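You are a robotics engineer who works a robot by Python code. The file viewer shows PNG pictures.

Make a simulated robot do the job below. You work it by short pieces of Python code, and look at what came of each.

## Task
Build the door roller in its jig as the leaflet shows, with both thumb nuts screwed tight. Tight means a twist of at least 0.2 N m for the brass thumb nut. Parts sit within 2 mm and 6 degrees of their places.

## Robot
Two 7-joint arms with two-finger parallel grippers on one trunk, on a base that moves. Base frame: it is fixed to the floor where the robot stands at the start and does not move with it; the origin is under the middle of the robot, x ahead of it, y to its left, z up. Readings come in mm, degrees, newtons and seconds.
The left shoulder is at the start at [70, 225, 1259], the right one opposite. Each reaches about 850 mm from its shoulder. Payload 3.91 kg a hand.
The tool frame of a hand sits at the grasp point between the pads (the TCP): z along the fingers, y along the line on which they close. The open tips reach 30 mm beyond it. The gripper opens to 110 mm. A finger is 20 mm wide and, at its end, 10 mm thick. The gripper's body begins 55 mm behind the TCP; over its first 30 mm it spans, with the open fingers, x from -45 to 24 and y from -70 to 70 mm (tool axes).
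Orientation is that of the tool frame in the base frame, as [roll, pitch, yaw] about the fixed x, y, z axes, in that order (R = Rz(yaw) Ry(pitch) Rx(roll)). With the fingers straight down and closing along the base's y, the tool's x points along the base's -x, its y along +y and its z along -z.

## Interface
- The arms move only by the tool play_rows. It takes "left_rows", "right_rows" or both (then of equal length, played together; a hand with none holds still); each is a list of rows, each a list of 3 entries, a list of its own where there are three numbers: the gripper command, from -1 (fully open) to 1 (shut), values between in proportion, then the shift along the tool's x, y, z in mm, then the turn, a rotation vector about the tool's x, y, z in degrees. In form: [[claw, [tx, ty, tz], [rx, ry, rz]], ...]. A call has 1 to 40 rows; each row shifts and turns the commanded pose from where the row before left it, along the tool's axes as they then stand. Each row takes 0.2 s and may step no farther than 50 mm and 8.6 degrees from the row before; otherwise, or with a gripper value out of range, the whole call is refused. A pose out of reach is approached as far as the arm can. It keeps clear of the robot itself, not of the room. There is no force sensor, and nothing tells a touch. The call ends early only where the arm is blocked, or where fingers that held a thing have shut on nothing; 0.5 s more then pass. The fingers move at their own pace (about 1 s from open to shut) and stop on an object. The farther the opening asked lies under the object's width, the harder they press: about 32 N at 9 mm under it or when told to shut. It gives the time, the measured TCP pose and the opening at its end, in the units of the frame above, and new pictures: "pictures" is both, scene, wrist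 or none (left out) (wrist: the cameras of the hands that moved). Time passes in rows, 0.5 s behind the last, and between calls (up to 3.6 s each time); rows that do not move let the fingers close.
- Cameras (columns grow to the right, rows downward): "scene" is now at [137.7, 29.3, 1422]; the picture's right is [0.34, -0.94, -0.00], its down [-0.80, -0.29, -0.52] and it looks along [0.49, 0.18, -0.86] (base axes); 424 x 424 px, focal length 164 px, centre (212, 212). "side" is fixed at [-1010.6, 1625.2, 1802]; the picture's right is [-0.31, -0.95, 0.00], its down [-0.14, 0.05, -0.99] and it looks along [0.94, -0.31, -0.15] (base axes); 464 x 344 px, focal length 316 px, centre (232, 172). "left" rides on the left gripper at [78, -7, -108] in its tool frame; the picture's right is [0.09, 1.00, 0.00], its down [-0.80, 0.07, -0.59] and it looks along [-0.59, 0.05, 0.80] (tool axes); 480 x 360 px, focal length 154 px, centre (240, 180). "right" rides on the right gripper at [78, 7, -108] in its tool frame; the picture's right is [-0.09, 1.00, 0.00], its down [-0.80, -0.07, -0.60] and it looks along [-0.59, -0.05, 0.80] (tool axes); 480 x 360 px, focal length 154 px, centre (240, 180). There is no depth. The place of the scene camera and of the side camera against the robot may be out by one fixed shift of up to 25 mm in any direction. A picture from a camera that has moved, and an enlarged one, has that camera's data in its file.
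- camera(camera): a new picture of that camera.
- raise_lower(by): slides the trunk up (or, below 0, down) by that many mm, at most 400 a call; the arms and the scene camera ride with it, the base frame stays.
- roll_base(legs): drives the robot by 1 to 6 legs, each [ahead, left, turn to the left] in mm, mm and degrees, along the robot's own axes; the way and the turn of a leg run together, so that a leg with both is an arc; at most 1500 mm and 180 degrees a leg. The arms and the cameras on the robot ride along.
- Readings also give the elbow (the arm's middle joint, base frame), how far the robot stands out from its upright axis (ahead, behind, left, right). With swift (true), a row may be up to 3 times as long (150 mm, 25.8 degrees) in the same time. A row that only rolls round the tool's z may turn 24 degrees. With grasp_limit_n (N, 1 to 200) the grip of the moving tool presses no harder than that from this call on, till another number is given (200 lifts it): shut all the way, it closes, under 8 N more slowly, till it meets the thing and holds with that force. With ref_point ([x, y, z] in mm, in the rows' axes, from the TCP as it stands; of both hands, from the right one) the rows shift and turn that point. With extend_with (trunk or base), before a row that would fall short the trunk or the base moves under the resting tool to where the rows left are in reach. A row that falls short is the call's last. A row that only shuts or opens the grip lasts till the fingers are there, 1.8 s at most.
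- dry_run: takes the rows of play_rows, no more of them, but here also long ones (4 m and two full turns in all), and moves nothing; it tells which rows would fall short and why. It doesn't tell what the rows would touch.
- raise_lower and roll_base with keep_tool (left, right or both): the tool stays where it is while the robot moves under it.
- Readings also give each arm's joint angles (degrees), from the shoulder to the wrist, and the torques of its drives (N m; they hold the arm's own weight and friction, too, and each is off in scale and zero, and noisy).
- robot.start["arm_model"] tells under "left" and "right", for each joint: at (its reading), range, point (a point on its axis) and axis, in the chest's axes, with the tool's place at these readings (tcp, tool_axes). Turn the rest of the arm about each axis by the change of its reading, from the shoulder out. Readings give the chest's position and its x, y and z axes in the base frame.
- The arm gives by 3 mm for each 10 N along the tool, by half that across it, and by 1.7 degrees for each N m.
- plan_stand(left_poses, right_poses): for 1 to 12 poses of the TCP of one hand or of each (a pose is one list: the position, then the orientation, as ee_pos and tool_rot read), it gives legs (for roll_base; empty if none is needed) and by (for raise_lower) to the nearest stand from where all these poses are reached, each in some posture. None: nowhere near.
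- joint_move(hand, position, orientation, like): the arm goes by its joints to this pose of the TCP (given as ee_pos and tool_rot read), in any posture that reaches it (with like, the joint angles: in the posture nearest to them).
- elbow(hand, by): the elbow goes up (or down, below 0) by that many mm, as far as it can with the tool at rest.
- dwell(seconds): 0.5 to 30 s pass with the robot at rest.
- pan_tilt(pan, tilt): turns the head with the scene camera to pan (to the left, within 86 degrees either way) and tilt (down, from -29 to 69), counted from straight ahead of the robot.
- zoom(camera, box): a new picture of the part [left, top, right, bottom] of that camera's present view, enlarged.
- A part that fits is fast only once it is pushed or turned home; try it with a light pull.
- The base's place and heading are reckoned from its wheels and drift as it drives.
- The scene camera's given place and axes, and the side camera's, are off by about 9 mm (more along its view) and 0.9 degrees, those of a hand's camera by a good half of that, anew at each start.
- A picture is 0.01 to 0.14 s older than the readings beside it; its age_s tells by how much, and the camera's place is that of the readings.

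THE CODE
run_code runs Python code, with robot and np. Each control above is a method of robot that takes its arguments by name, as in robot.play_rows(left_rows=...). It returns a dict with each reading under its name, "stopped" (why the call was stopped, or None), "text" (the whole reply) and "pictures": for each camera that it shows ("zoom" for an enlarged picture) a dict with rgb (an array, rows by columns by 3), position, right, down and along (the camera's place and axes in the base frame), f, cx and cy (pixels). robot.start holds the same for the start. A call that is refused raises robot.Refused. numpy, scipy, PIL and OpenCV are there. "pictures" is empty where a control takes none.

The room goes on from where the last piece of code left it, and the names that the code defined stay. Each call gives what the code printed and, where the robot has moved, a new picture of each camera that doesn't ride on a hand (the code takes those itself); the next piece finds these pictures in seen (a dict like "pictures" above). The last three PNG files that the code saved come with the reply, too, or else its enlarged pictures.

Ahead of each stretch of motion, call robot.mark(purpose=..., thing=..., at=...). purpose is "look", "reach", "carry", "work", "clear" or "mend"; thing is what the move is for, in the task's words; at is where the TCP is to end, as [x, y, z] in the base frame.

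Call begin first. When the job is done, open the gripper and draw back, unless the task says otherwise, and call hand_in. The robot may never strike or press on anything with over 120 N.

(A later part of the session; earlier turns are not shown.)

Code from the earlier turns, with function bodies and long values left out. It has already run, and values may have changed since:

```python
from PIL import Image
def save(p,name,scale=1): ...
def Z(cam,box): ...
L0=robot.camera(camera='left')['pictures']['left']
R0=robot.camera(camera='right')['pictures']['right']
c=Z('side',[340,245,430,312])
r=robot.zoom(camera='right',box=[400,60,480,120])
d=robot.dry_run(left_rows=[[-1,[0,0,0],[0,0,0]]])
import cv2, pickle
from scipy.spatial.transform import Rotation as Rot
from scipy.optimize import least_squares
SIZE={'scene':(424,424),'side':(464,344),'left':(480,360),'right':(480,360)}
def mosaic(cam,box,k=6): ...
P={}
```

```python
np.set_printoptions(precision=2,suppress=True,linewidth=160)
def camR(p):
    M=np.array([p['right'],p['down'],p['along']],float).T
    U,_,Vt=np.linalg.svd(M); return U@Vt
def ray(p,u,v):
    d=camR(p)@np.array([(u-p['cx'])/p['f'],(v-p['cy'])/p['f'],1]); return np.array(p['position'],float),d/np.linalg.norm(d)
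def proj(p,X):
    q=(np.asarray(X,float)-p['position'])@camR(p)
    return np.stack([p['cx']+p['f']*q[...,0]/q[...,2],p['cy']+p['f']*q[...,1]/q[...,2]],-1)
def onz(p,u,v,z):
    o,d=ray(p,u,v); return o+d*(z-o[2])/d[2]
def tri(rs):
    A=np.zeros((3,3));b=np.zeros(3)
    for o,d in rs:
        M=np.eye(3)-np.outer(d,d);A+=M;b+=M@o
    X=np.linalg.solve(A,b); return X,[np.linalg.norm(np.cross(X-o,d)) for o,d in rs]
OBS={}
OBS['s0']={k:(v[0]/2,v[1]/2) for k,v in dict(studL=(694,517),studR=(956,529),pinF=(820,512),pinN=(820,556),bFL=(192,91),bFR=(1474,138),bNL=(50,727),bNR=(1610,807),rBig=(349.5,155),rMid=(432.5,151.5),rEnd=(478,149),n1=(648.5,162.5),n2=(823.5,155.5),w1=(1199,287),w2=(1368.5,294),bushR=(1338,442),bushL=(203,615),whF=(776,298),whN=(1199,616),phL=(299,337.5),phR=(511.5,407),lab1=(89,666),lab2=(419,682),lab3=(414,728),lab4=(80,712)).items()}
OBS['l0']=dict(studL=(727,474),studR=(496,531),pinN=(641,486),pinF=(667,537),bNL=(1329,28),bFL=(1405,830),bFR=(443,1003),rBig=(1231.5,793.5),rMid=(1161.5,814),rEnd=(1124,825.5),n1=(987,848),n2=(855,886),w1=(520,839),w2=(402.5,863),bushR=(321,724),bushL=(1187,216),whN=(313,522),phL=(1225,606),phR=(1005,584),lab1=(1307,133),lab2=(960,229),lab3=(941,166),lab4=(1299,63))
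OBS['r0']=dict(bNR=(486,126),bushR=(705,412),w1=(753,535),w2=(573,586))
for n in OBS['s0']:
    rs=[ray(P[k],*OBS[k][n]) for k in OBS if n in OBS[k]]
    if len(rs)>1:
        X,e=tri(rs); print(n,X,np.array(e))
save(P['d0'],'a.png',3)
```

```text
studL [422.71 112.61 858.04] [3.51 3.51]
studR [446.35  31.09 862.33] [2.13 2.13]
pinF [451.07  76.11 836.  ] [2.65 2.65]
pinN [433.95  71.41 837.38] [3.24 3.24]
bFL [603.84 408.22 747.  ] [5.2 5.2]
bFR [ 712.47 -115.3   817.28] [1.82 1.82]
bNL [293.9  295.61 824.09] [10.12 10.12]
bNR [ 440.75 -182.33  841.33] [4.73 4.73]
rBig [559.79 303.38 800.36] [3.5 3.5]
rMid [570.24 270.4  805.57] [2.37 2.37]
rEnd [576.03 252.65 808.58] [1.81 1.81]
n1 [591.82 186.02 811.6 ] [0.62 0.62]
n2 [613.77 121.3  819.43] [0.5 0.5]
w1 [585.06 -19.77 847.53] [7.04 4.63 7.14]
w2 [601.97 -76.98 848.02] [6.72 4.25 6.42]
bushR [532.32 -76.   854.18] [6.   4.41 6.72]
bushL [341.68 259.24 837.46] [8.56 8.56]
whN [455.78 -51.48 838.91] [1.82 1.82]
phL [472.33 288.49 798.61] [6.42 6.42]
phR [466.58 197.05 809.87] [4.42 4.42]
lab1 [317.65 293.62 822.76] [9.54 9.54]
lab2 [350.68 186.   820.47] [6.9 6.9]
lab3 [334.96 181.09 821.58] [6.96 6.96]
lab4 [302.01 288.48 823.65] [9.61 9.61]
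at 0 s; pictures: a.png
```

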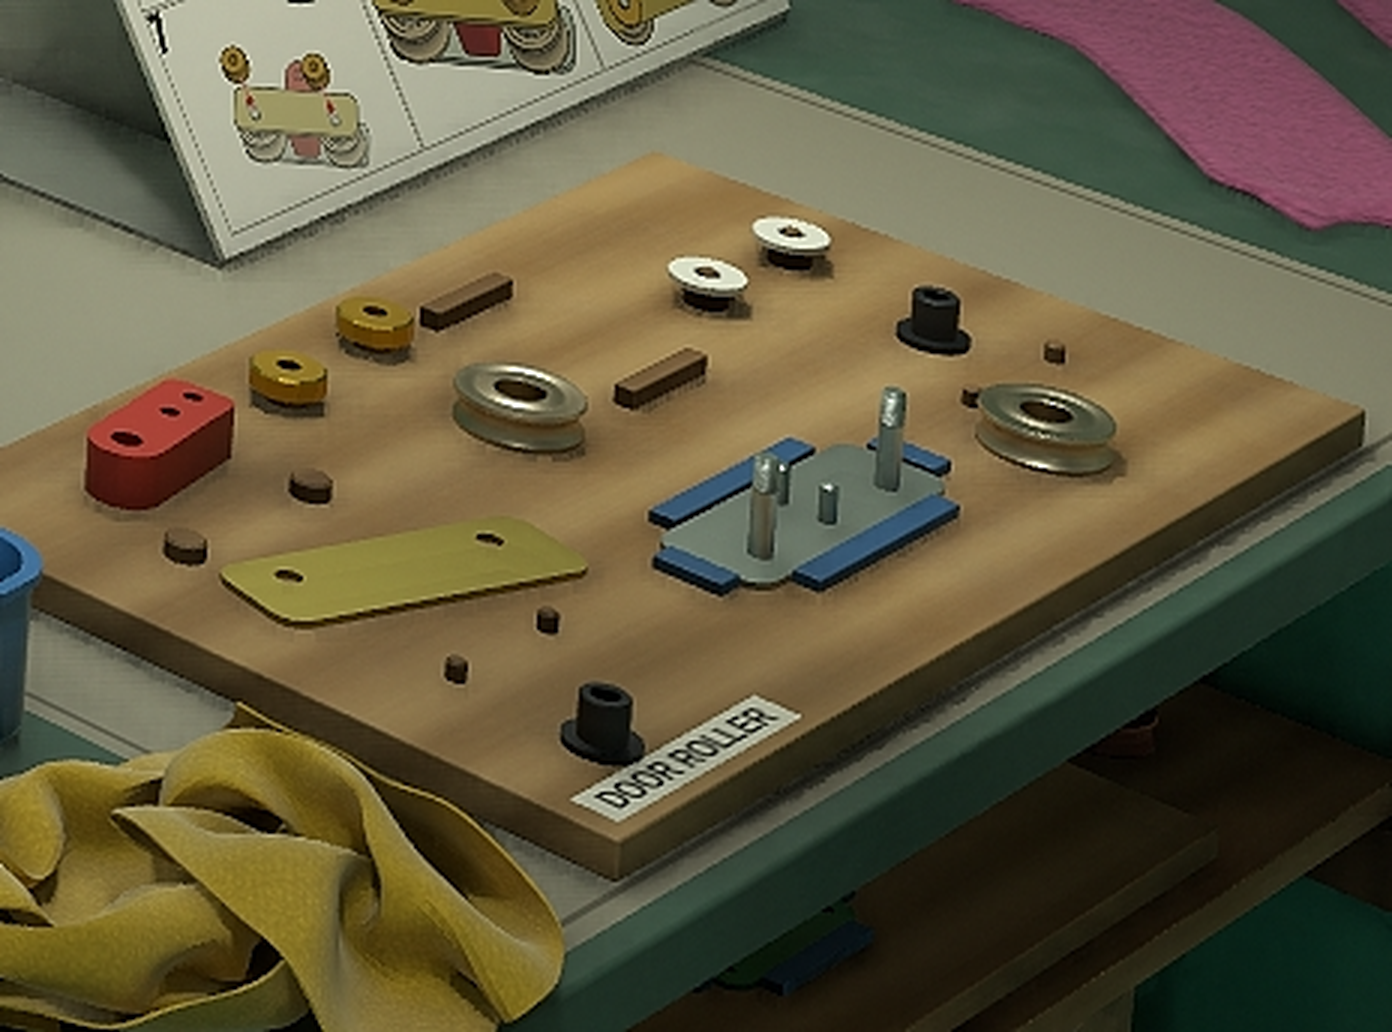

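```python
OBS['d0']={k:(v[0]/3,v[1]/3) for k,v in dict(studL=(765,458),studR=(893,392),pinN=(828,486),pinF=(782,465),bFR=(657,152),bNR=(1364,408),bNL=(617,842),rBig=(126,439),rMid=(170,411),rEnd=(193,397),n1=(288,365),n2=(375,311),w1=(707,272),w2=(791,232),bushR=(936,295),bushL=(604,693),whF=(520,388),whN=(1046,410),phL=(289,575),phR=(489,539),lab1=(571,799),lab2=(754,695),lab3=(801,716),lab4=(617,822)).items()}
CAMS=['scene','side','left','right']
def corr(p,c):
    # c: 6 vector, in the camera's own axes (mm, deg)
    Rm=camR(p); q=dict(p); q['position']=np.array(p['position'],float)+Rm@c[:3]
    R2=Rm@Rot.from_rotvec(np.radians(c[3:6])).as_matrix()
    q['right'],q['down'],q['along']=R2.T
    return q
def BA0():
    names=list(OBS['s0'].keys())
    X0=np.array([tri([ray(P[k],*OBS[k][n]) for k in OBS if n in OBS[k]])[0] for n in names])
    sig={'scene':[15,15,15,.6,.6,.6],'side':[15,15,15,.6,.6,.6],'left':[3,3,4,.35,.35,.35],'right':[3,3,4,.35,.35,.35]}
    def f(x):
        C={c:x[6*i:6*i+6] for i,c in enumerate(CAMS)}; X=dict(zip(names,x[25:].reshape(-1,3))); zb=x[24]
        res=[]
        for k in OBS:
            q=corr(P[k],C[P[k]['cam']])
            for n,uv in OBS[k].items(): res+=list((proj(q,X[n])-uv)/(0.5 if k[0] in 'sd' else 0.8))
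        for c in CAMS: res+=list(C[c]/sig[c])
        for n in ['bFL','bFR','bNL','bNR','lab1','lab2','lab3','lab4']: res.append((X[n][2]-zb)/0.3)
        for a,b in [('studL','studR'),('pinF','pinN'),('n1','n2'),('w1','w2'),('bushL','bushR'),('whF','whN'),('phL','phR'),('rBig','rEnd'),('rMid','rEnd')]: res.append((X[a][2]-X[b][2])/0.2)
        return np.array(res)
    s=least_squares(f,np.r_[np.zeros(24),830,X0.ravel()],loss='soft_l1')
    print('cost',s.cost,len(s.fun),np.abs(s.fun).max())
    cov=np.linalg.inv(s.jac.T@s.jac); sd=np.sqrt(np.diag(cov))
    C={c:s.x[6*i:6*i+6] for i,c in enumerate(CAMS)}; X=dict(zip(names,s.x[25:].reshape(-1,3)))
    print(C,s.x[24],sd[24])
    for i,n in enumerate(names): print(n,X[n],'h',round(X[n][2]-s.x[24],1),sd[25+3*i:28+3*i])
    return C,X,s.x[24]
C,X,zb=BA0()
for a,b in [('studL','studR'),('pinF','pinN'),('phL','phR'),('rMid','rEnd'),('rBig','rMid'),('bNL','bNR'),('bNL','bFL')]:
    d=X[a]-X[b]; print(a,b,np.linalg.norm(d),np.degrees(np.arctan2(d[1],d[0])))
```

```text
cost 17.032807753556483 193 1.7534764015465498
{'scene': array([ -2.83,  -3.46, -12.38,   0.23,  -0.84,   0.04]), 'side': array([ 5.5 , -8.23, -7.98,  0.23,  0.21, -0.05]), 'left': array([-0.75,  1.3 ,  5.46,  0.03, -0.43, -0.01]), 'right': array([ 0.45, -1.56, -2.11,  0.19,  0.18, -0.46])} 837.9032852885395 4.801898836645862
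studL [418.44 121.59 876.79] h 38.9 [3.58 2.49 4.74]
studR [442.69  41.4  876.83] h 38.9 [3.6  2.42 4.74]
pinF [445.78  86.04 855.02] h 17.1 [3.64 2.46 4.79]
pinN [429.72  81.25 855.  ] h 17.1 [3.61 2.45 4.79]
bFL [550.34 377.53 837.93] h 0.0 [4.2  3.38 4.81]
bFR [696.47 -99.08 837.83] h -0.1 [4.46 2.67 4.82]
bNL [294.26 299.46 837.38] h -0.5 [3.67 2.91 4.82]
bNR [ 439.17 -176.3   837.91] h 0.0 [3.64 2.5  4.8 ]
rBig [528.18 296.04 858.34] h 20.4 [3.95 2.99 4.78]
rMid [540.29 267.55 858.36] h 20.5 [3.95 2.91 4.78]
rEnd [547.15 252.   858.35] h 20.4 [3.95 2.87 4.78]
n1 [567.99 191.84 851.38] h 13.5 [3.97 2.74 4.81]
n2 [593.42 130.95 851.39] h 13.5 [4.01 2.65 4.81]
w1 [582.41 -13.78 850.34] h 12.4 [4.01 2.5  4.84]
w2 [599.64 -70.99 850.37] h 12.5 [4.02 2.49 4.82]
bushR [530.43 -70.27 856.15] h 18.3 [3.83 2.45 4.77]
bushL [340.32 262.9  856.15] h 18.2 [3.62 2.79 4.77]
whF [524.7  127.3  852.44] h 14.5 [3.87 2.58 4.81]
whN [452.44 -40.11 852.39] h 14.5 [3.66 2.41 4.81]
phL [456.95 286.17 841.55] h 3.6 [3.8  2.91 4.81]
phR [455.94 202.48 841.54] h 3.6 [3.72 2.67 4.81]
lab1 [317.3  296.8  838.04] h 0.1 [3.67 2.9  4.8 ]
lab2 [349.2  192.03 838.11] h 0.2 [3.58 2.62 4.81]
lab3 [334.24 187.29 837.97] h 0.1 [3.57 2.61 4.81]
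lab4 [302.24 292.14 837.83] h -0.1 [3.66 2.88 4.8 ]
studL studR 83.78063669228256 106.82218002970538
pinF pinN 16.759284875201445 16.60012241594712
phL phR 83.70208190325248 89.30556171421617
rMid rEnd 16.997792450226008 113.81884887891385
rBig rMid 30.956206640088944 113.0262990983581
bNL bNR 497.33906840334953 106.94087195930956
bNL bFL 267.72108313988537 -163.0460580087627
at 0 s; pictures: none, as the robot has not moved
```

```python
TH=np.radians(16.9)
O=np.array([*((X['studL']+X['studR'])/2)[:2],zb])
# board frame: a = away from robot, b = to the left, h = up
RB=Rot.from_euler('z',TH).as_matrix()
def W(q): return O+np.asarray(q,float)@RB.T
def B(x): return (np.asarray(x,float)-O)@RB
for n in X: print(n,B(X[n]))
from PIL import ImageDraw
def ortho(q,ca,cb,h,half_a,half_b,s=8,grid=10):
    a=ca+half_a-(np.arange(int(2*half_a*s))+.5)/s; b=cb+half_b-(np.arange(int(2*half_b*s))+.5)/s
    A,Bb=np.meshgrid(a,b,indexing='ij')
    uv=proj(q,W(np.stack([A,Bb,np.full_like(A,h)],-1)))
    im=cv2.remap(np.ascontiguousarray(q['rgb']),(uv[...,0]-.5).astype(np.float32),(uv[...,1]-.5).astype(np.float32),cv2.INTER_CUBIC)
    im=Image.fromarray(im); d=ImageDraw.Draw(im,'RGBA')
    if grid:
        for g in np.arange(np.ceil((ca-half_a)/grid)*grid,ca+half_a,grid):
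            y=(ca+half_a-g)*s; d.line([(0,y),(im.width,y)],fill=(0,255,255,70)); d.text((2,y),'%g'%g,fill=(255,255,255))
        for g in np.arange(np.ceil((cb-half_b)/grid)*grid,cb+half_b,grid):
            x=(cb+half_b-g)*s; d.line([(x,0),(x,im.height)],fill=(0,255,255,70)); d.text((x+2,2),'%g'%g,fill=(255,255,255))
    return im
Q={k:corr(P[k],C[P[k]['cam']]) for k in P}
ortho(Q['l0'],7,0,3.5,45,85,9).save('a.png')
ortho(Q['s0'],7,0,3.5,45,85,9).save('b.png')
ortho(Q['l0'],65,0,0,145,260,3,20).save('c.png')
```

```text
studL [ 0.06 41.89 38.89]
studR [ -0.06 -41.89  38.93]
pinF [15.88 -0.08 17.11]
pinN [-0.88  0.01 17.1 ]
bFL [200.66 248.43   0.02]
bFR [ 201.93 -250.08   -0.07]
bNL [-67.06 248.18  -0.53]
bNR [ -66.71 -249.16    0.01]
rBig [155.77 176.91  20.44]
rMid [159.07 146.13  20.46]
rEnd [161.12 129.25  20.44]
n1 [163.57  65.63  13.47]
n2 [170.19  -0.02  13.49]
w1 [ 117.58 -135.3    12.43]
w2 [ 117.45 -195.05   12.46]
bushR [  51.43 -174.24   18.25]
bushL [-33.62 199.81  18.25]
whF [103.38  16.46  14.53]
whN [ -14.42 -122.71   14.49]
phL [ 84.75 188.17   3.64]
phR [ 59.44 108.38   3.64]
lab1 [-45.79 238.93   0.14]
lab2 [-45.72 129.41   0.21]
lab3 [-61.42 129.23   0.07]
lab4 [-61.55 238.86  -0.07]
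at 0 s; pictures: a.png, b.png, c.png
```

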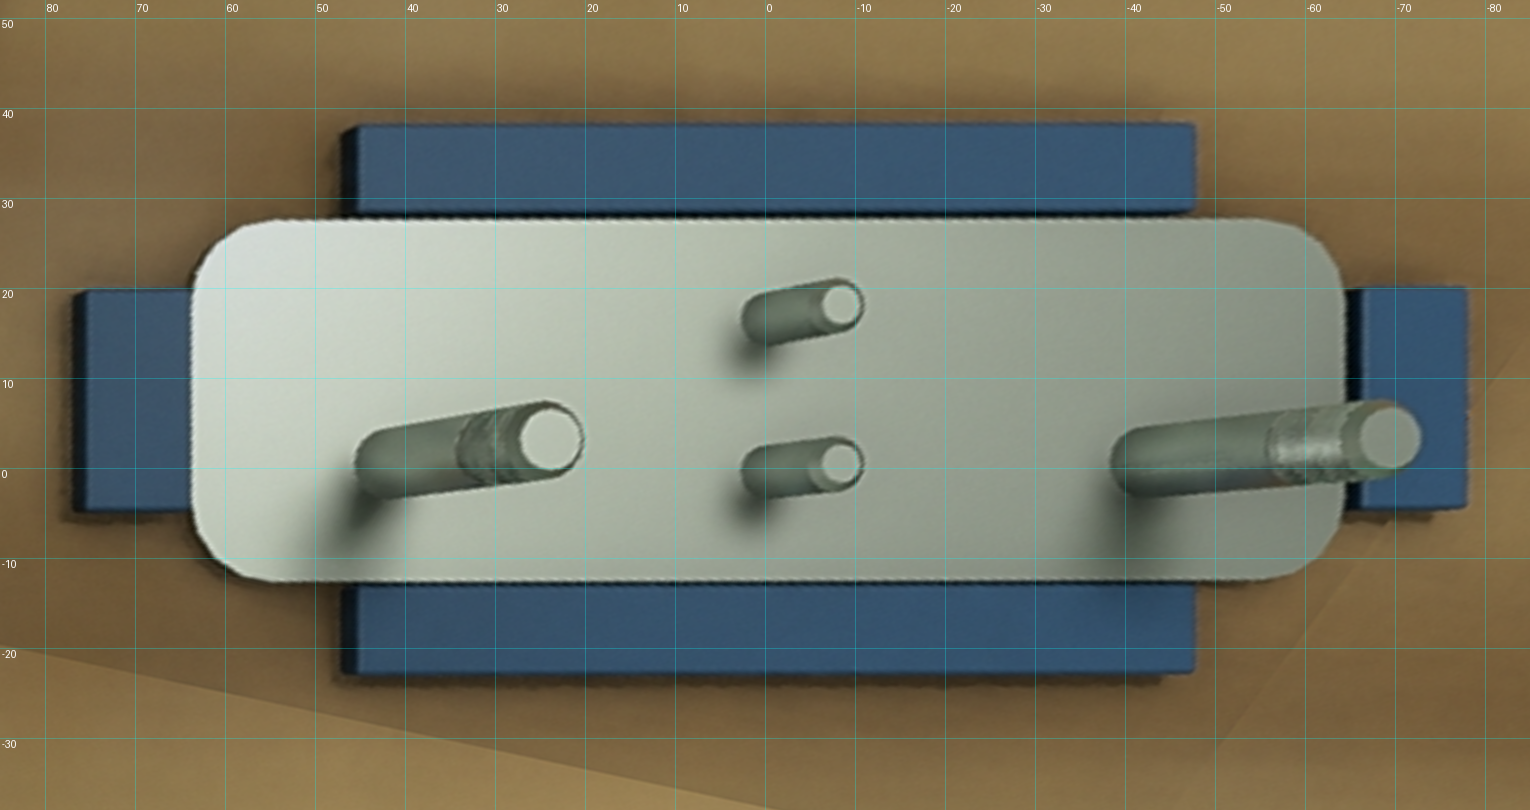

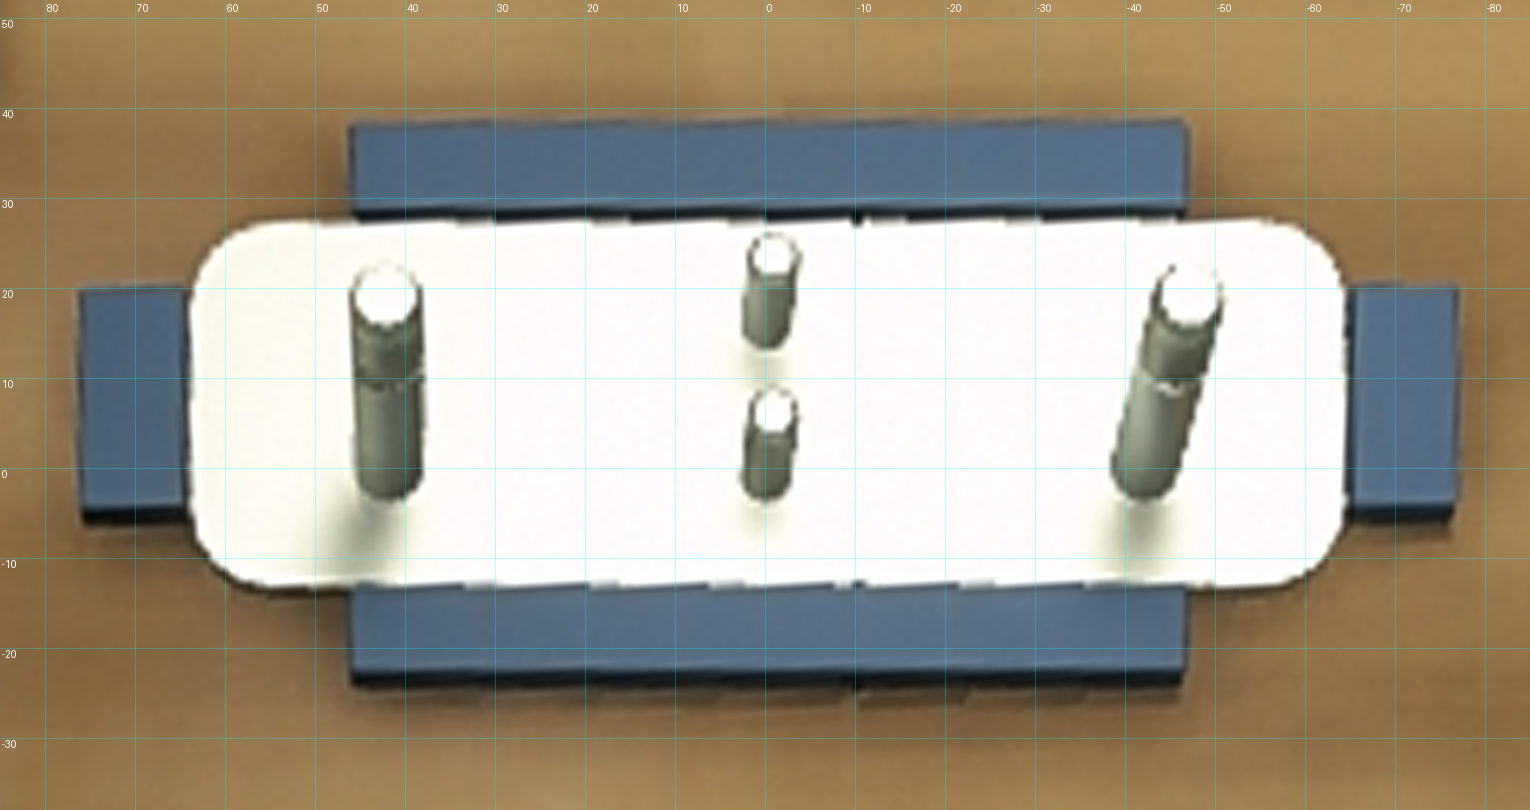

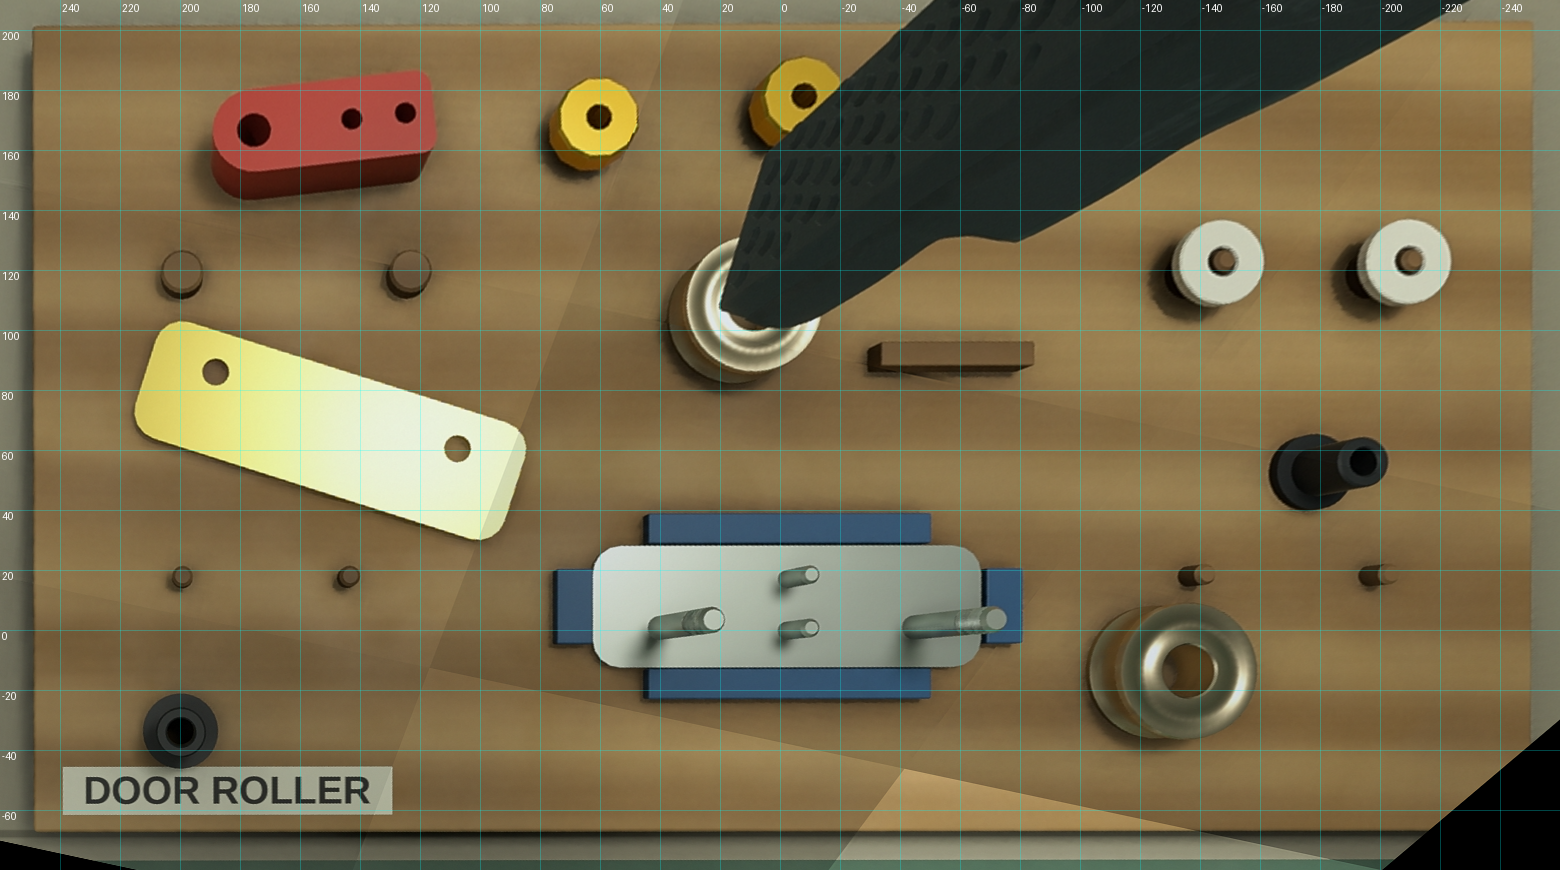

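```python
P['sf']=mosaic('scene',[130,120,200,190]); save(P['sf'],'a.png',2.5)
P['lf']=mosaic('left',[120,130,360,250]); save(P['lf'],'b.png')
P['df']=mosaic('side',[340,215,417,272]); save(P['df'],'c.png',3)
```

```text
at 0 s; pictures: a.png, b.png, c.png
```

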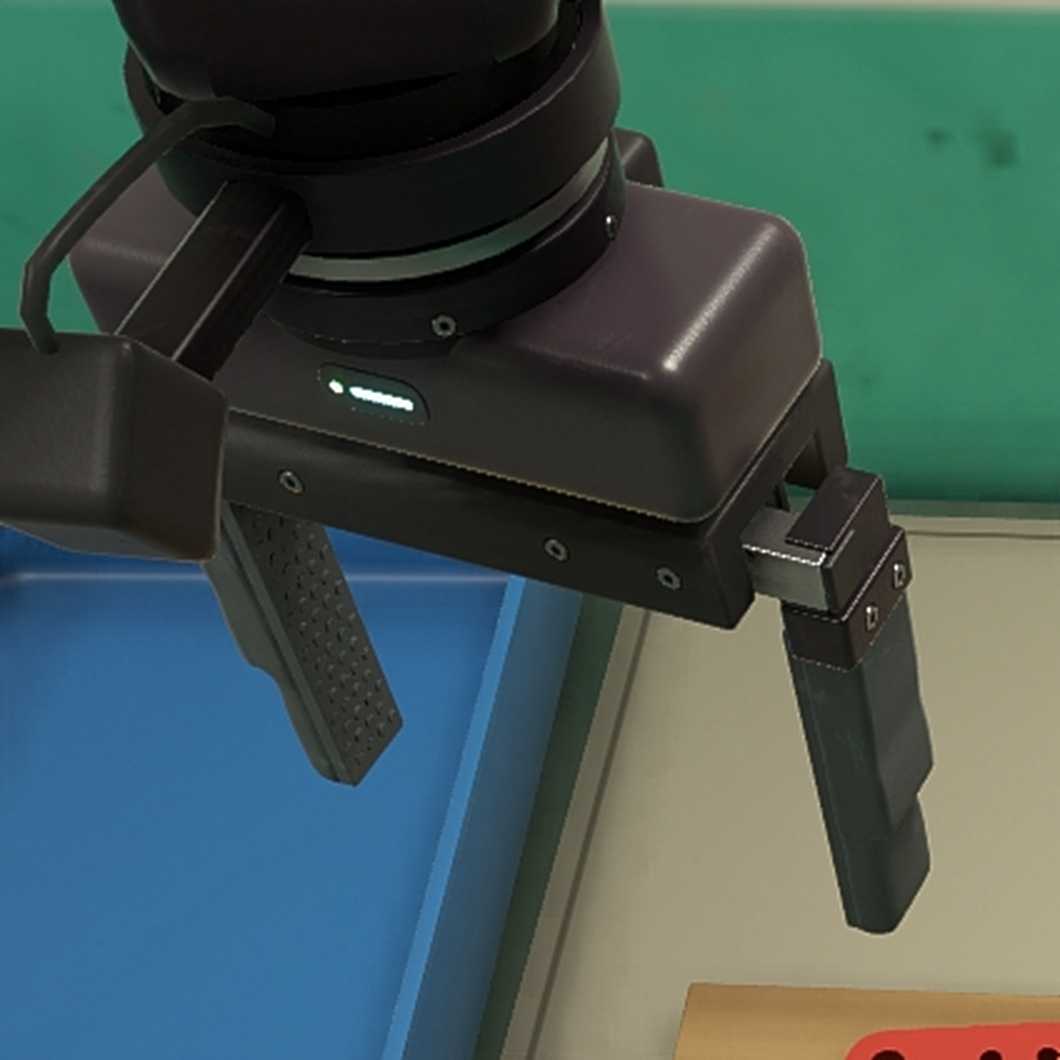

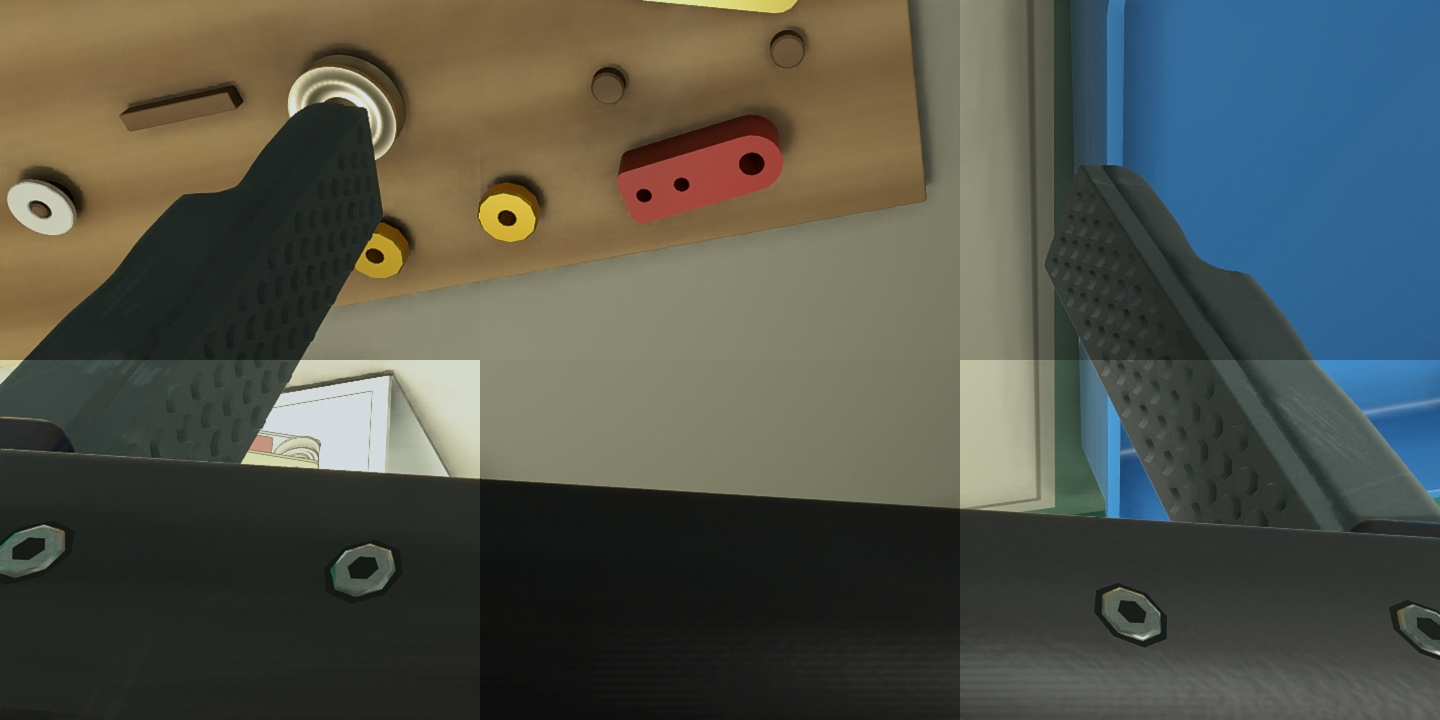

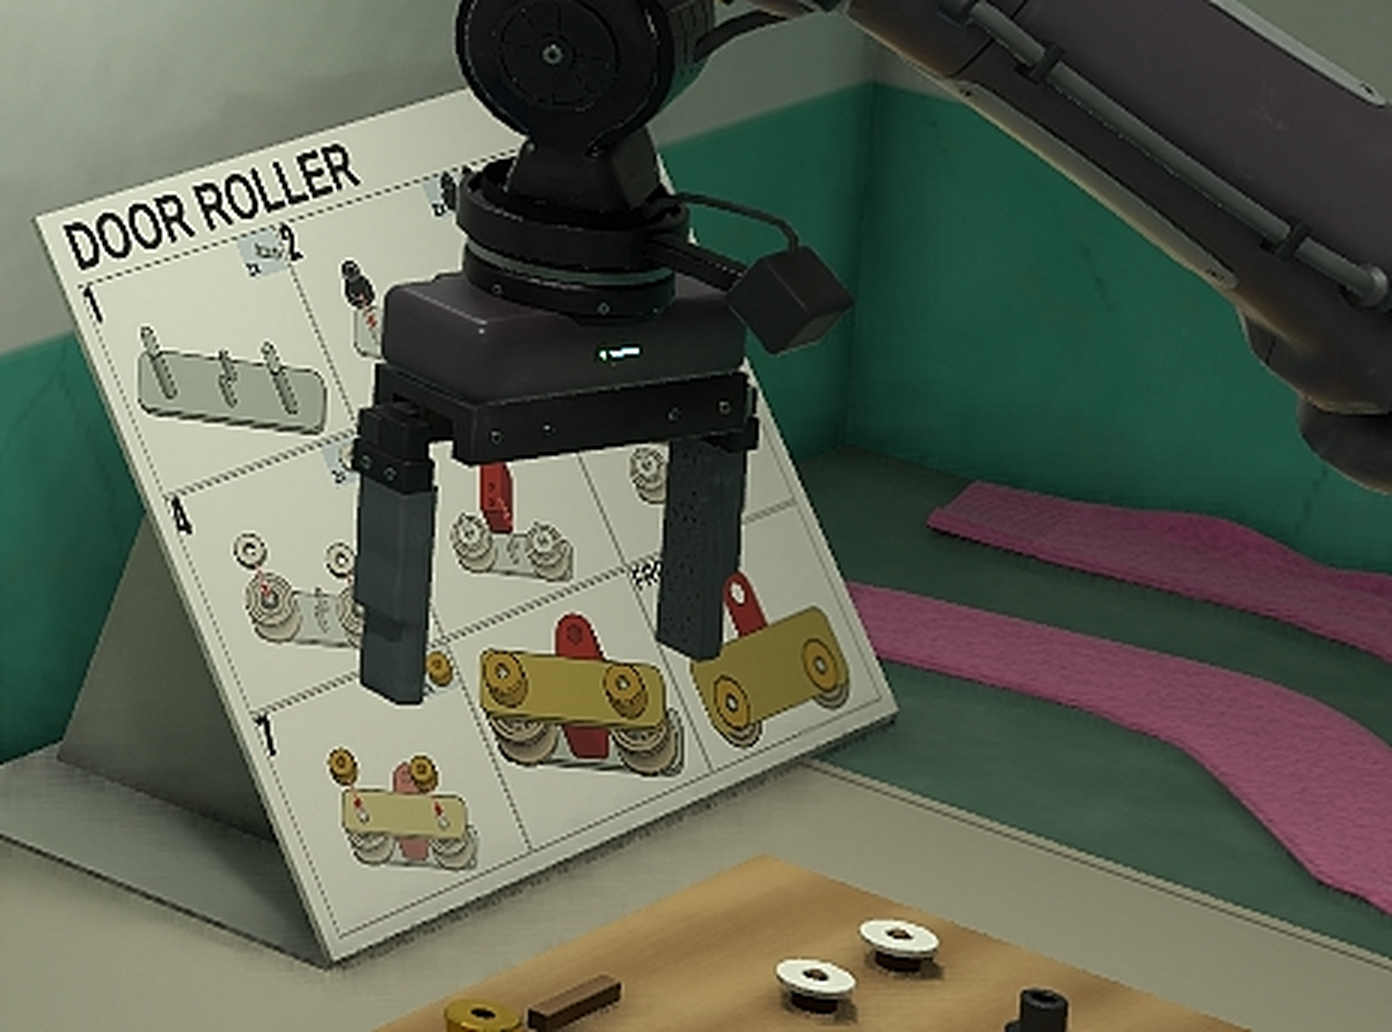

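```python
src=r'''
from scipy.ndimage import map_coordinates, gaussian_filter
def T_(R,t):
    T=np.eye(4);T[:3,:3]=R;T[:3,3]=t;return T
def Tv(v): return T_(Rot.from_rotvec(np.radians(v[3:6])).as_matrix(),v[:3])
def vT(T): return np.r_[T[:3,3],np.degrees(Rot.from_matrix(T[:3,:3]).as_rotvec())]
inv=np.linalg.inv
def Tcam(p): return T_(camR(p),np.array(p['position'],float))
def Tee(r,h='left'): return T_(Rot.from_euler('xyz',r[h+'_tool_rot'],degrees=True).as_matrix(),np.array(r[h+'_ee_pos'],float))
def ap(T,X): return np.asarray(X,float)@T[:3,:3].T+T[:3,3]
def pj(p,T,X):
    q=(np.asarray(X,float)-T[:3,3])@T[:3,:3]
    z=np.maximum(q[...,2],1e-3)
    return np.stack([p['cx']+p['f']*q[...,0]/z,p['cy']+p['f']*q[...,1]/z],-1)
def bp(p,T,u,v,h):
    d=T[:3,:3]@np.array([(u-p['cx'])/p['f'],(v-p['cy'])/p['f'],1]); o=T[:3,3]; return o+d*(h-o[2])/d[2]
def line(f0,f1): return dict(fn=lambda M,t:(np.outer(1-t,f0(M))+np.outer(t,f1(M))),closed=False)
def circ(fc,fr): return dict(fn=lambda M,t:np.array(fc(M))+fr(M)*np.stack([np.cos(2*np.pi*t),np.sin(2*np.pi*t),0*t],-1),closed=True)
def rect(F,name,g,m=1.0):
    # g(M) -> a0,a1,b0,b1,h
    F[name+'_n']=line(lambda M:(g(M)[0],g(M)[2]+m,g(M)[4]),lambda M:(g(M)[0],g(M)[3]-m,g(M)[4]))
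    F[name+'_f']=line(lambda M:(g(M)[1],g(M)[2]+m,g(M)[4]),lambda M:(g(M)[1],g(M)[3]-m,g(M)[4]))
    F[name+'_r']=line(lambda M:(g(M)[0]+m,g(M)[2],g(M)[4]),lambda M:(g(M)[1]-m,g(M)[2],g(M)[4]))
    F[name+'_l']=line(lambda M:(g(M)[0]+m,g(M)[3],g(M)[4]),lambda M:(g(M)[1]-m,g(M)[3],g(M)[4]))
def prep(p):
    if 'g' not in p:
        g=np.sqrt(p['rgb'].astype(np.float32)+4)*16
        p['g']=cv2.GaussianBlur(g,(0,0),0.8)
    return p['g']
def samp(g,uv):
    sh=uv.shape[:-1]; u=(uv[...,0]-.5).ravel(); v=(uv[...,1]-.5).ravel()
    return np.stack([map_coordinates(g[...,c],[v,u],order=1,mode='nearest') for c in range(3)],-1).reshape(*sh,3)
def samples(p,T,M,F,names,step=7):
    out={}; H,Wd=p['rgb'].shape[:2]
    for n in names:
        f=F[n]['fn']; t=np.linspace(0,1,400); Xs=f(M,t); uv=pj(p,T,Xs)
        ins=(uv[:,0]>4)&(uv[:,0]<Wd-4)&(uv[:,1]>4)&(uv[:,1]<H-4)&(((Xs-T[:3,3])@T[:3,2])>20)
        if ins.sum()<3: continue
        ds=np.linalg.norm(np.diff(uv,axis=0),axis=1)*ins[1:]*ins[:-1]; L=ds.sum()
        if L<6: continue
        k=int(np.clip(L/step,12 if F[n]['closed'] else 3,60)); cs=np.r_[0,np.cumsum(ds)]+t*1e-6
        t=np.interp((np.arange(k)+.5)/k*L,cs,t); uv=pj(p,T,f(M,t)); d=pj(p,T,f(M,t+1e-4))-uv
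        d/=np.linalg.norm(d,axis=1)[:,None]+1e-12; nn=np.stack([d[:,1],-d[:,0]],-1)
        ok=(uv[:,0]>4)&(uv[:,0]<Wd-4)&(uv[:,1]>4)&(uv[:,1]<H-4)
        if p.get('mask') is not None: ok&=~p['mask'][np.clip(uv[:,1].astype(int),0,H-1),np.clip(uv[:,0].astype(int),0,Wd-1)]
        if ok.sum(): out[n]=(t[ok],uv[ok],nn[ok])
    return out
def edges(p,T,M,F,names,w=3,thr=2.5,step=7):
    g=prep(p); E={}; tw,th=SIZE[p['cam']]
    s=np.arange(-w-1,w+1.01,.25)
    for n,(t,uv,nn) in samples(p,T,M,F,names,step).items():
        tt=np.stack([-nn[:,1],nn[:,0]],-1); c=uv[:,None]+s[None,:,None]*nn[:,None]
        D=sum(samp(g,c+k*tt[:,None]+.5*nn[:,None])-samp(g,c+k*tt[:,None]-.5*nn[:,None]) for k in (-1,0,1))/3
        G=np.sqrt((D**2).mean(-1)); G=gaussian_filter(G,(0,1.2))
        pk=np.zeros_like(G,bool); pk[:,1:-1]=(G[:,1:-1]>=G[:,:-2])&(G[:,1:-1]>G[:,2:]); pk&=(G>thr)&(np.abs(s)<=w)
        sc=np.where(pk,np.sqrt(G)*np.exp(-.5*(s/(w*.7))**2),0); i=sc.argmax(1); ok=sc.max(1)>0; i=np.clip(i,1,len(s)-2); j=np.arange(len(i))
        a,b,cc=G[j,i-1],G[j,i],G[j,i+1]; off=s[i]+.25*np.clip(.5*(a-cc)/(a-2*b+cc-1e-9),-1,1)
        e=uv+off[:,None]*nn
        ok&=(np.abs((e[:,0]+tw/2)%tw-tw/2)>3)&(np.abs((e[:,1]+th/2)%th-th/2)>3)
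        if ok.sum(): E[n]=(t[ok],e[ok],nn[ok])
    return E
def eres(p,T,M,F,E):
    if not E: return np.zeros(0)
    Xs=np.concatenate([F[n]['fn'](M,E[n][0]) for n in E]); e=np.concatenate([E[n][1] for n in E]); nn=np.concatenate([E[n][2] for n in E])
    return ((pj(p,T,Xs)-e)*nn).sum(1)
def rob(r,c=0.6): return np.sign(r)*c*np.sqrt(np.log1p((r/c)**2))
def overlay(p,T,M,F,names,E=None,box=None,s=1,extra=None):
    im=Image.fromarray(p['rgb']); 
    if box is None: box=(0,0,im.width,im.height)
    box=[int(b) for b in box]
    im=im.crop(box).resize((int((box[2]-box[0])*s),int((box[3]-box[1])*s)),Image.BICUBIC); d=ImageDraw.Draw(im,'RGBA')
    for n,(t,uv,nn) in samples(p,T,M,F,names).items():
        for q in (uv-box[:2])*s: d.rectangle([q[0]-1,q[1]-1,q[0],q[1]],fill=(255,0,255,255))
    if E:
        for n in E:
            for q in (E[n][1]-box[:2])*s: d.rectangle([q[0]-1,q[1]-1,q[0],q[1]],fill=(0,255,0,255))
    if extra is not None:
        for q in (pj(p,T,extra)-box[:2])*s: d.rectangle([q[0]-1,q[1]-1,q[0],q[1]],fill=(0,255,255,255))
    return im
'''
open('lib1.py','w').write(src); exec(src)
M=dict(ba0=-67,ba1=201.3,bb0=-249.3,bb1=248.5,la0=-61.5,la1=-45.7,lb0=129.3,lb1=238.9,lh=.2,
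 jh=4.6,jfa0=28,jfa1=38,jna0=-23,jna1=-13,jb0=-46.3,jb1=46.3,ja0=-4.6,ja1=19.8,jl0=64.7,jl1=76,jr0=-76,jr1=-64.7,
 Pa=0,Pb=0,Pt=0,ph=3.3,pa0=-12.5,pa1=27.5,pbw=64,ss=41.9,sh=38.9,sr=3.0,pinh=17.1,pinr=2.1,pinNa=-.9,pinFa=15.9,
 bushh=18.2,bushro=7.8,bushri=4.5,flh=2.5,flr=12.4,bushL_a=-33.6,bushL_b=199.8,bushR_a=51.4,bushR_b=-174.2,
 whh=14.5,whri=8.7,whro=21.8,whh2=14,whF_a=103.4,whF_b=16.5,whN_a=-14.4,whN_b=-122.7,
 wh=12.45,wro=13.5,wri=4.6,w1_a=117.6,w1_b=-135.3,w2_a=117.5,w2_b=-195,
 nh=13.5,nri=4.1,n1_a=163.6,n1_b=65.6,n2_a=170.2,n2_b=0,
 rh=20.45,r_a=161.1,r_b=129.25,r_t=96.4,rs=16.9,rs2=47.95,rr=3.3,rR=5.3,rw=12.9,re=-10,
 ch=3.4,c_a=72.1,c_b=148.3,c_t=162.4,cr=4.4,
 bar_h=7,b1a0=86,b1a1=93.5,bb_0=-78,bb_1=-29,b2a0=161,b2a1=168.5)
def pl(M,a,b,h,k=('Pa','Pb','Pt')):
    t=np.radians(M[k[2]]); return (M[k[0]]+a*np.cos(t)-b*np.sin(t),M[k[1]]+a*np.sin(t)+b*np.cos(t),h)
F={}
rect(F,'board',lambda M:(M['ba0'],M['ba1'],M['bb0'],M['bb1'],0),3)
rect(F,'lab',lambda M:(M['la0'],M['la1'],M['lb0'],M['lb1'],M['lh']))
rect(F,'jF',lambda M:(M['jfa0'],M['jfa1'],M['jb0'],M['jb1'],M['jh']))
rect(F,'jN',lambda M:(M['jna0'],M['jna1'],M['jb0'],M['jb1'],M['jh']))
rect(F,'jL',lambda M:(M['ja0'],M['ja1'],M['jl0'],M['jl1'],M['jh']))
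rect(F,'jR',lambda M:(M['ja0'],M['ja1'],M['jr0'],M['jr1'],M['jh']))
for n in ['jF_n','jN_f','jL_r','jR_l']: del F[n]
F['studL']=circ(lambda M:pl(M,0,M['ss'],M['sh']),lambda M:M['sr']); F['studR']=circ(lambda M:pl(M,0,-M['ss'],M['sh']),lambda M:M['sr'])
F['pinN']=circ(lambda M:pl(M,M['pinNa'],0,M['pinh']),lambda M:M['pinr']); F['pinF']=circ(lambda M:pl(M,M['pinFa'],0,M['pinh']),lambda M:M['pinr'])
def cc(n,h,r): return circ(lambda M:(M[n+'_a'],M[n+'_b'],M[h]),lambda M:M[r])
for n in ['bushL','bushR']: F[n+'_i']=cc(n,'bushh','bushri'); F[n+'_o']=cc(n,'bushh','bushro'); F[n+'_fl']=cc(n,'flh','flr')
for n in ['whF','whN']: F[n+'_i']=cc(n,'whh','whri'); F[n+'_o']=cc(n,'whh2','whro')
for n in ['w1','w2']: F[n+'_i']=cc(n,'wh','wri'); F[n+'_o']=cc(n,'wh','wro')
for n in ['n1','n2']: F[n+'_i']=cc(n,'nh','nri')
kr=('r_a','r_b','r_t'); kc=('c_a','c_b','c_t')
F['red_e']=circ(lambda M:pl(M,0,0,M['rh'],kr),lambda M:M['rr']); F['red_m']=circ(lambda M:pl(M,M['rs'],0,M['rh'],kr),lambda M:M['rr']); F['red_b']=circ(lambda M:pl(M,M['rs2'],0,M['rh'],kr),lambda M:M['rR'])
for sg,n in ((1,'l'),(-1,'r')):
    F['red_s'+n]=line(lambda M,sg=sg:pl(M,-4,sg*M['rw'],M['rh'],kr),lambda M,sg=sg:pl(M,45,sg*M['rw'],M['rh'],kr))
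    F['cov_h'+n]=circ(lambda M,sg=sg:pl(M,0,sg*M['ss'],M['ch'],kc),lambda M:M['cr'])
    F['cov_e'+n]=line(lambda M,sg=sg:pl(M,-1,sg*M['pbw'],M['ch'],kc),lambda M,sg=sg:pl(M,16,sg*M['pbw'],M['ch'],kc))
F['red_end']=line(lambda M:pl(M,M['re'],-8,M['rh'],kr),lambda M:pl(M,M['re'],8,M['rh'],kr))
for k in ('pa0','pa1'): F['cov_'+k]=line(lambda M,k=k:pl(M,M[k],-52,M['ch'],kc),lambda M,k=k:pl(M,M[k],52,M['ch'],kc))
TB=T_(RB,O)
TP={k:inv(TB)@Tcam(Q[k]) for k in ['s0','l0','r0','d0']}
overlay(P['l0'],TP['l0'],M,F,list(F),edges(P['l0'],TP['l0'],M,F,list(F))).save('a.png')
overlay(P['s0'],TP['s0'],M,F,list(F),edges(P['s0'],TP['s0'],M,F,list(F),2),s=2).save('b.png')
```

```text
at 0 s; pictures: a.png, b.png
```

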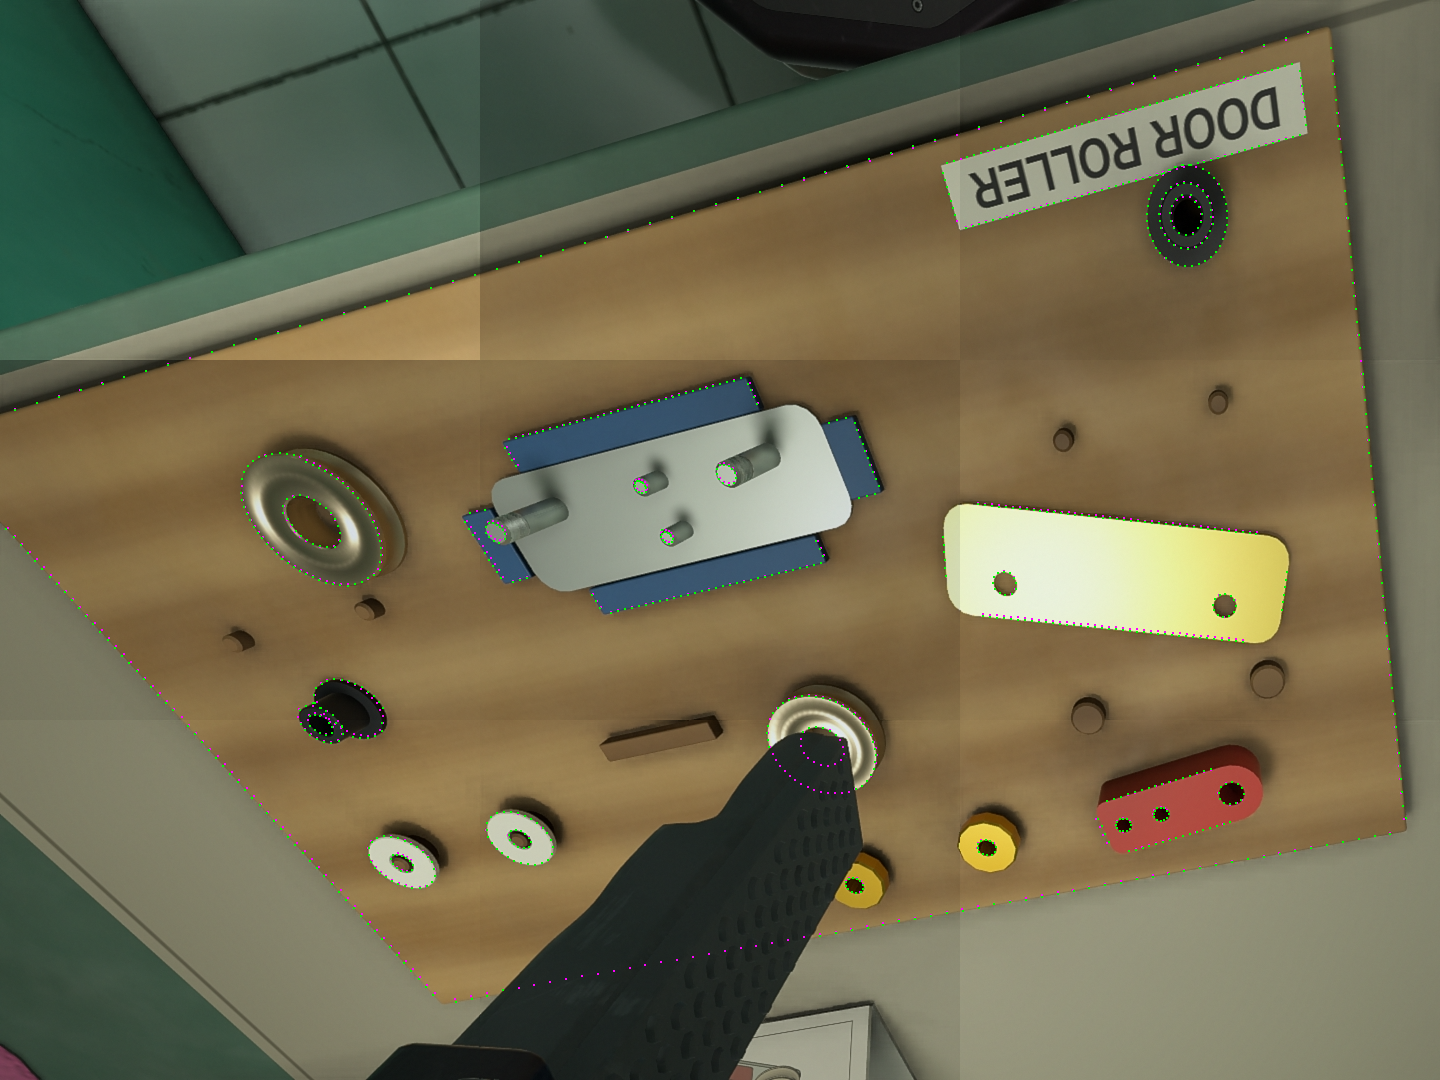

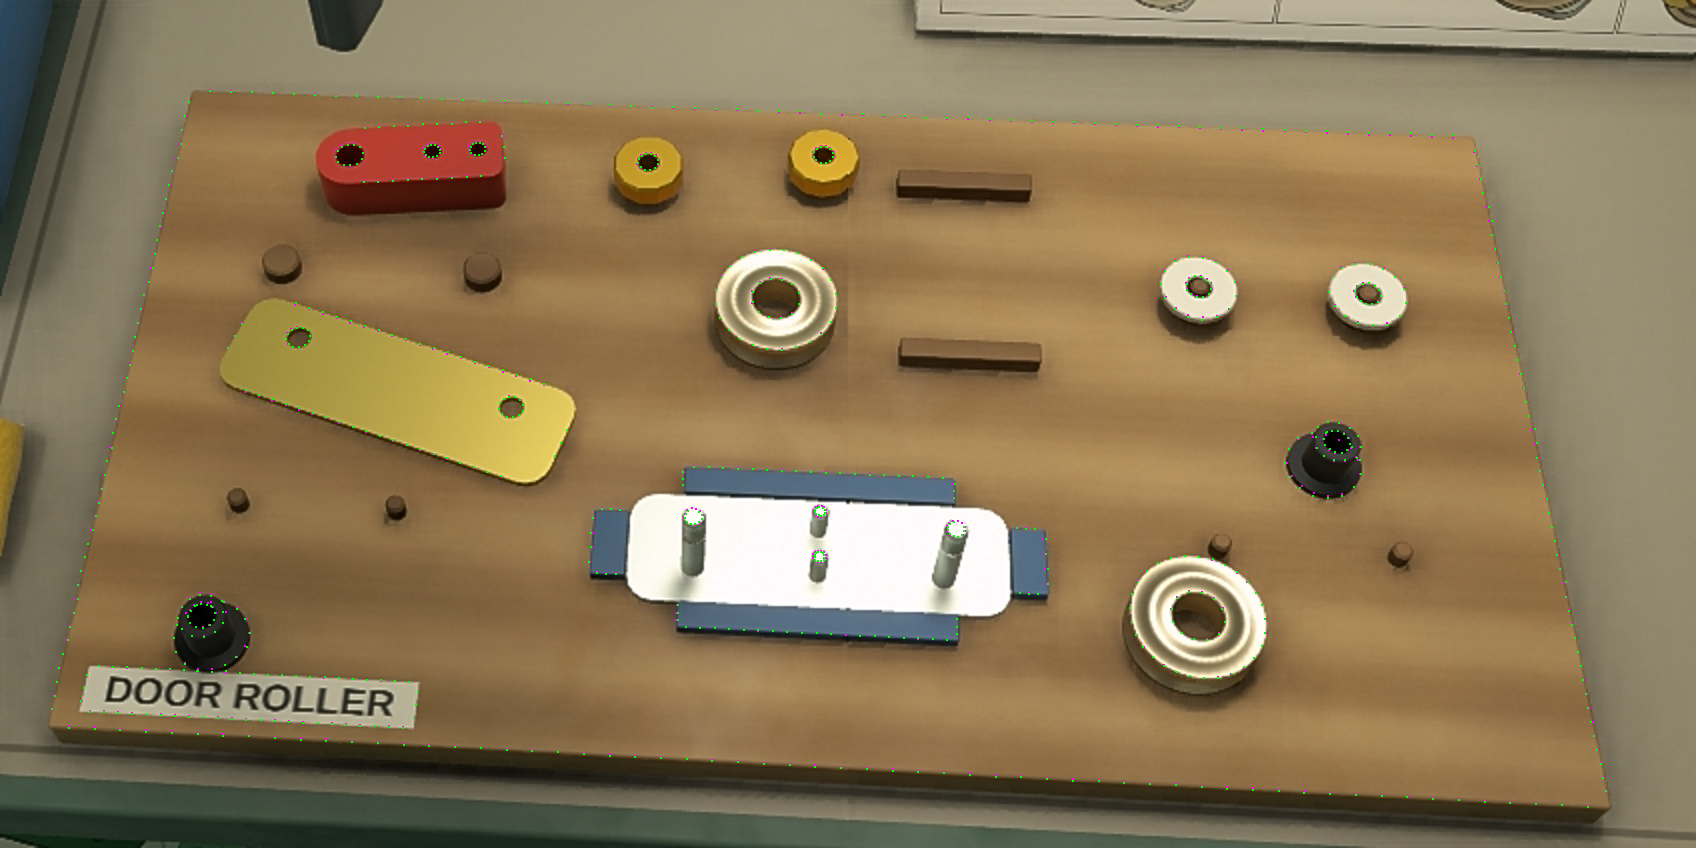

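```python
def tb(k,u,v): 
    T=TP[k];p=P[k]; d=T[:3,:3]@np.array([(u-p['cx'])/p['f'],(v-p['cy'])/p['f'],1]); return T[:3,3],d/np.linalg.norm(d)
pegs=dict(g1=((237,496.5),(1218,402)),g2=((395.5,504),(1063,440)),g3=((1220,543),(366,609)),g4=((1402,551.5),(233,642)),G1=((281,260),(1267,681)),G2=((482,268.5),(1088,717)))
for n,(a,b) in pegs.items():
    x,e=tri([tb('s0',a[0]/2,a[1]/2),tb('l0',*b)]); print(n,x,e); M[n+'_a'],M[n+'_b']=x[:2]
    F[n]=cc(n,n[0]+'h',n[0]+'r'); M[n[0]+'h']=x[2]
M['gr']=2.4;M['Gr']=6.3; M['gh']=6.3
for a,b in [((900,338),(715,739)),((900,353),(705,719)),((1040,344),(610,761)),((1041,358),(600,744))]:
    print(tri([tb('s0',a[0]/2,a[1]/2),tb('l0',*b)]))
for a in [(898,170),(898,184),(1030,175),(1031,188)]: print(bp(P['s0'],TP['s0'],a[0]/2,a[1]/2,7))
# leaflet
for a,b in [((916,30),(222,259))]: print('leaflet bl',tri([tb('s0',a[0]/2,a[1]/2),tb('d0',b[0]/3,b[1]/3),tb('l0',868,1005)]))
```

```text
g1 [ 16.82 199.09   6.44] [np.float64(0.15398944535149017), np.float64(0.15398944535154938)]
g2 [ 17.06 144.42   5.9 ] [np.float64(0.20054883071127438), np.float64(0.2005488307112652)]
g3 [  17.08 -134.57    6.02] [np.float64(0.10448331558120978), np.float64(0.10448331558117427)]
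g4 [  17.15 -194.75    6.36] [np.float64(0.09780383701330696), np.float64(0.09780383701323)]
G1 [116.45 199.06   6.55] [np.float64(0.12299493226003247), np.float64(0.1229949322599576)]
G2 [116.8  124.57   5.86] [np.float64(0.2169078685796478), np.float64(0.21690786857963473)]
(array([ 92.56, -28.32,   9.01]), [np.float64(0.33196491091975433), np.float64(0.331964910919748)])
(array([ 84.06, -27.55,  10.61]), [np.float64(0.6684876443666884), np.float64(0.668487644366709)])
(array([ 93.19, -78.04,   7.72]), [np.float64(0.10589607540314262), np.float64(0.10589607540312207)])
(array([ 85.72, -77.49,   8.75]), [np.float64(0.6820734161103325), np.float64(0.682073416110411)])
[169.66 -28.48   7.  ]
[162.99 -28.41   7.  ]
[169.75 -78.03   7.  ]
[163.59 -78.12   7.  ]
leaflet bl (array([256.24, -38.77,  -9.83]), [np.float64(0.4740414693434182), np.float64(0.65992931946883), np.float64(0.6390556721002245)])
at 0 s; pictures: none, as the robot has not moved
```

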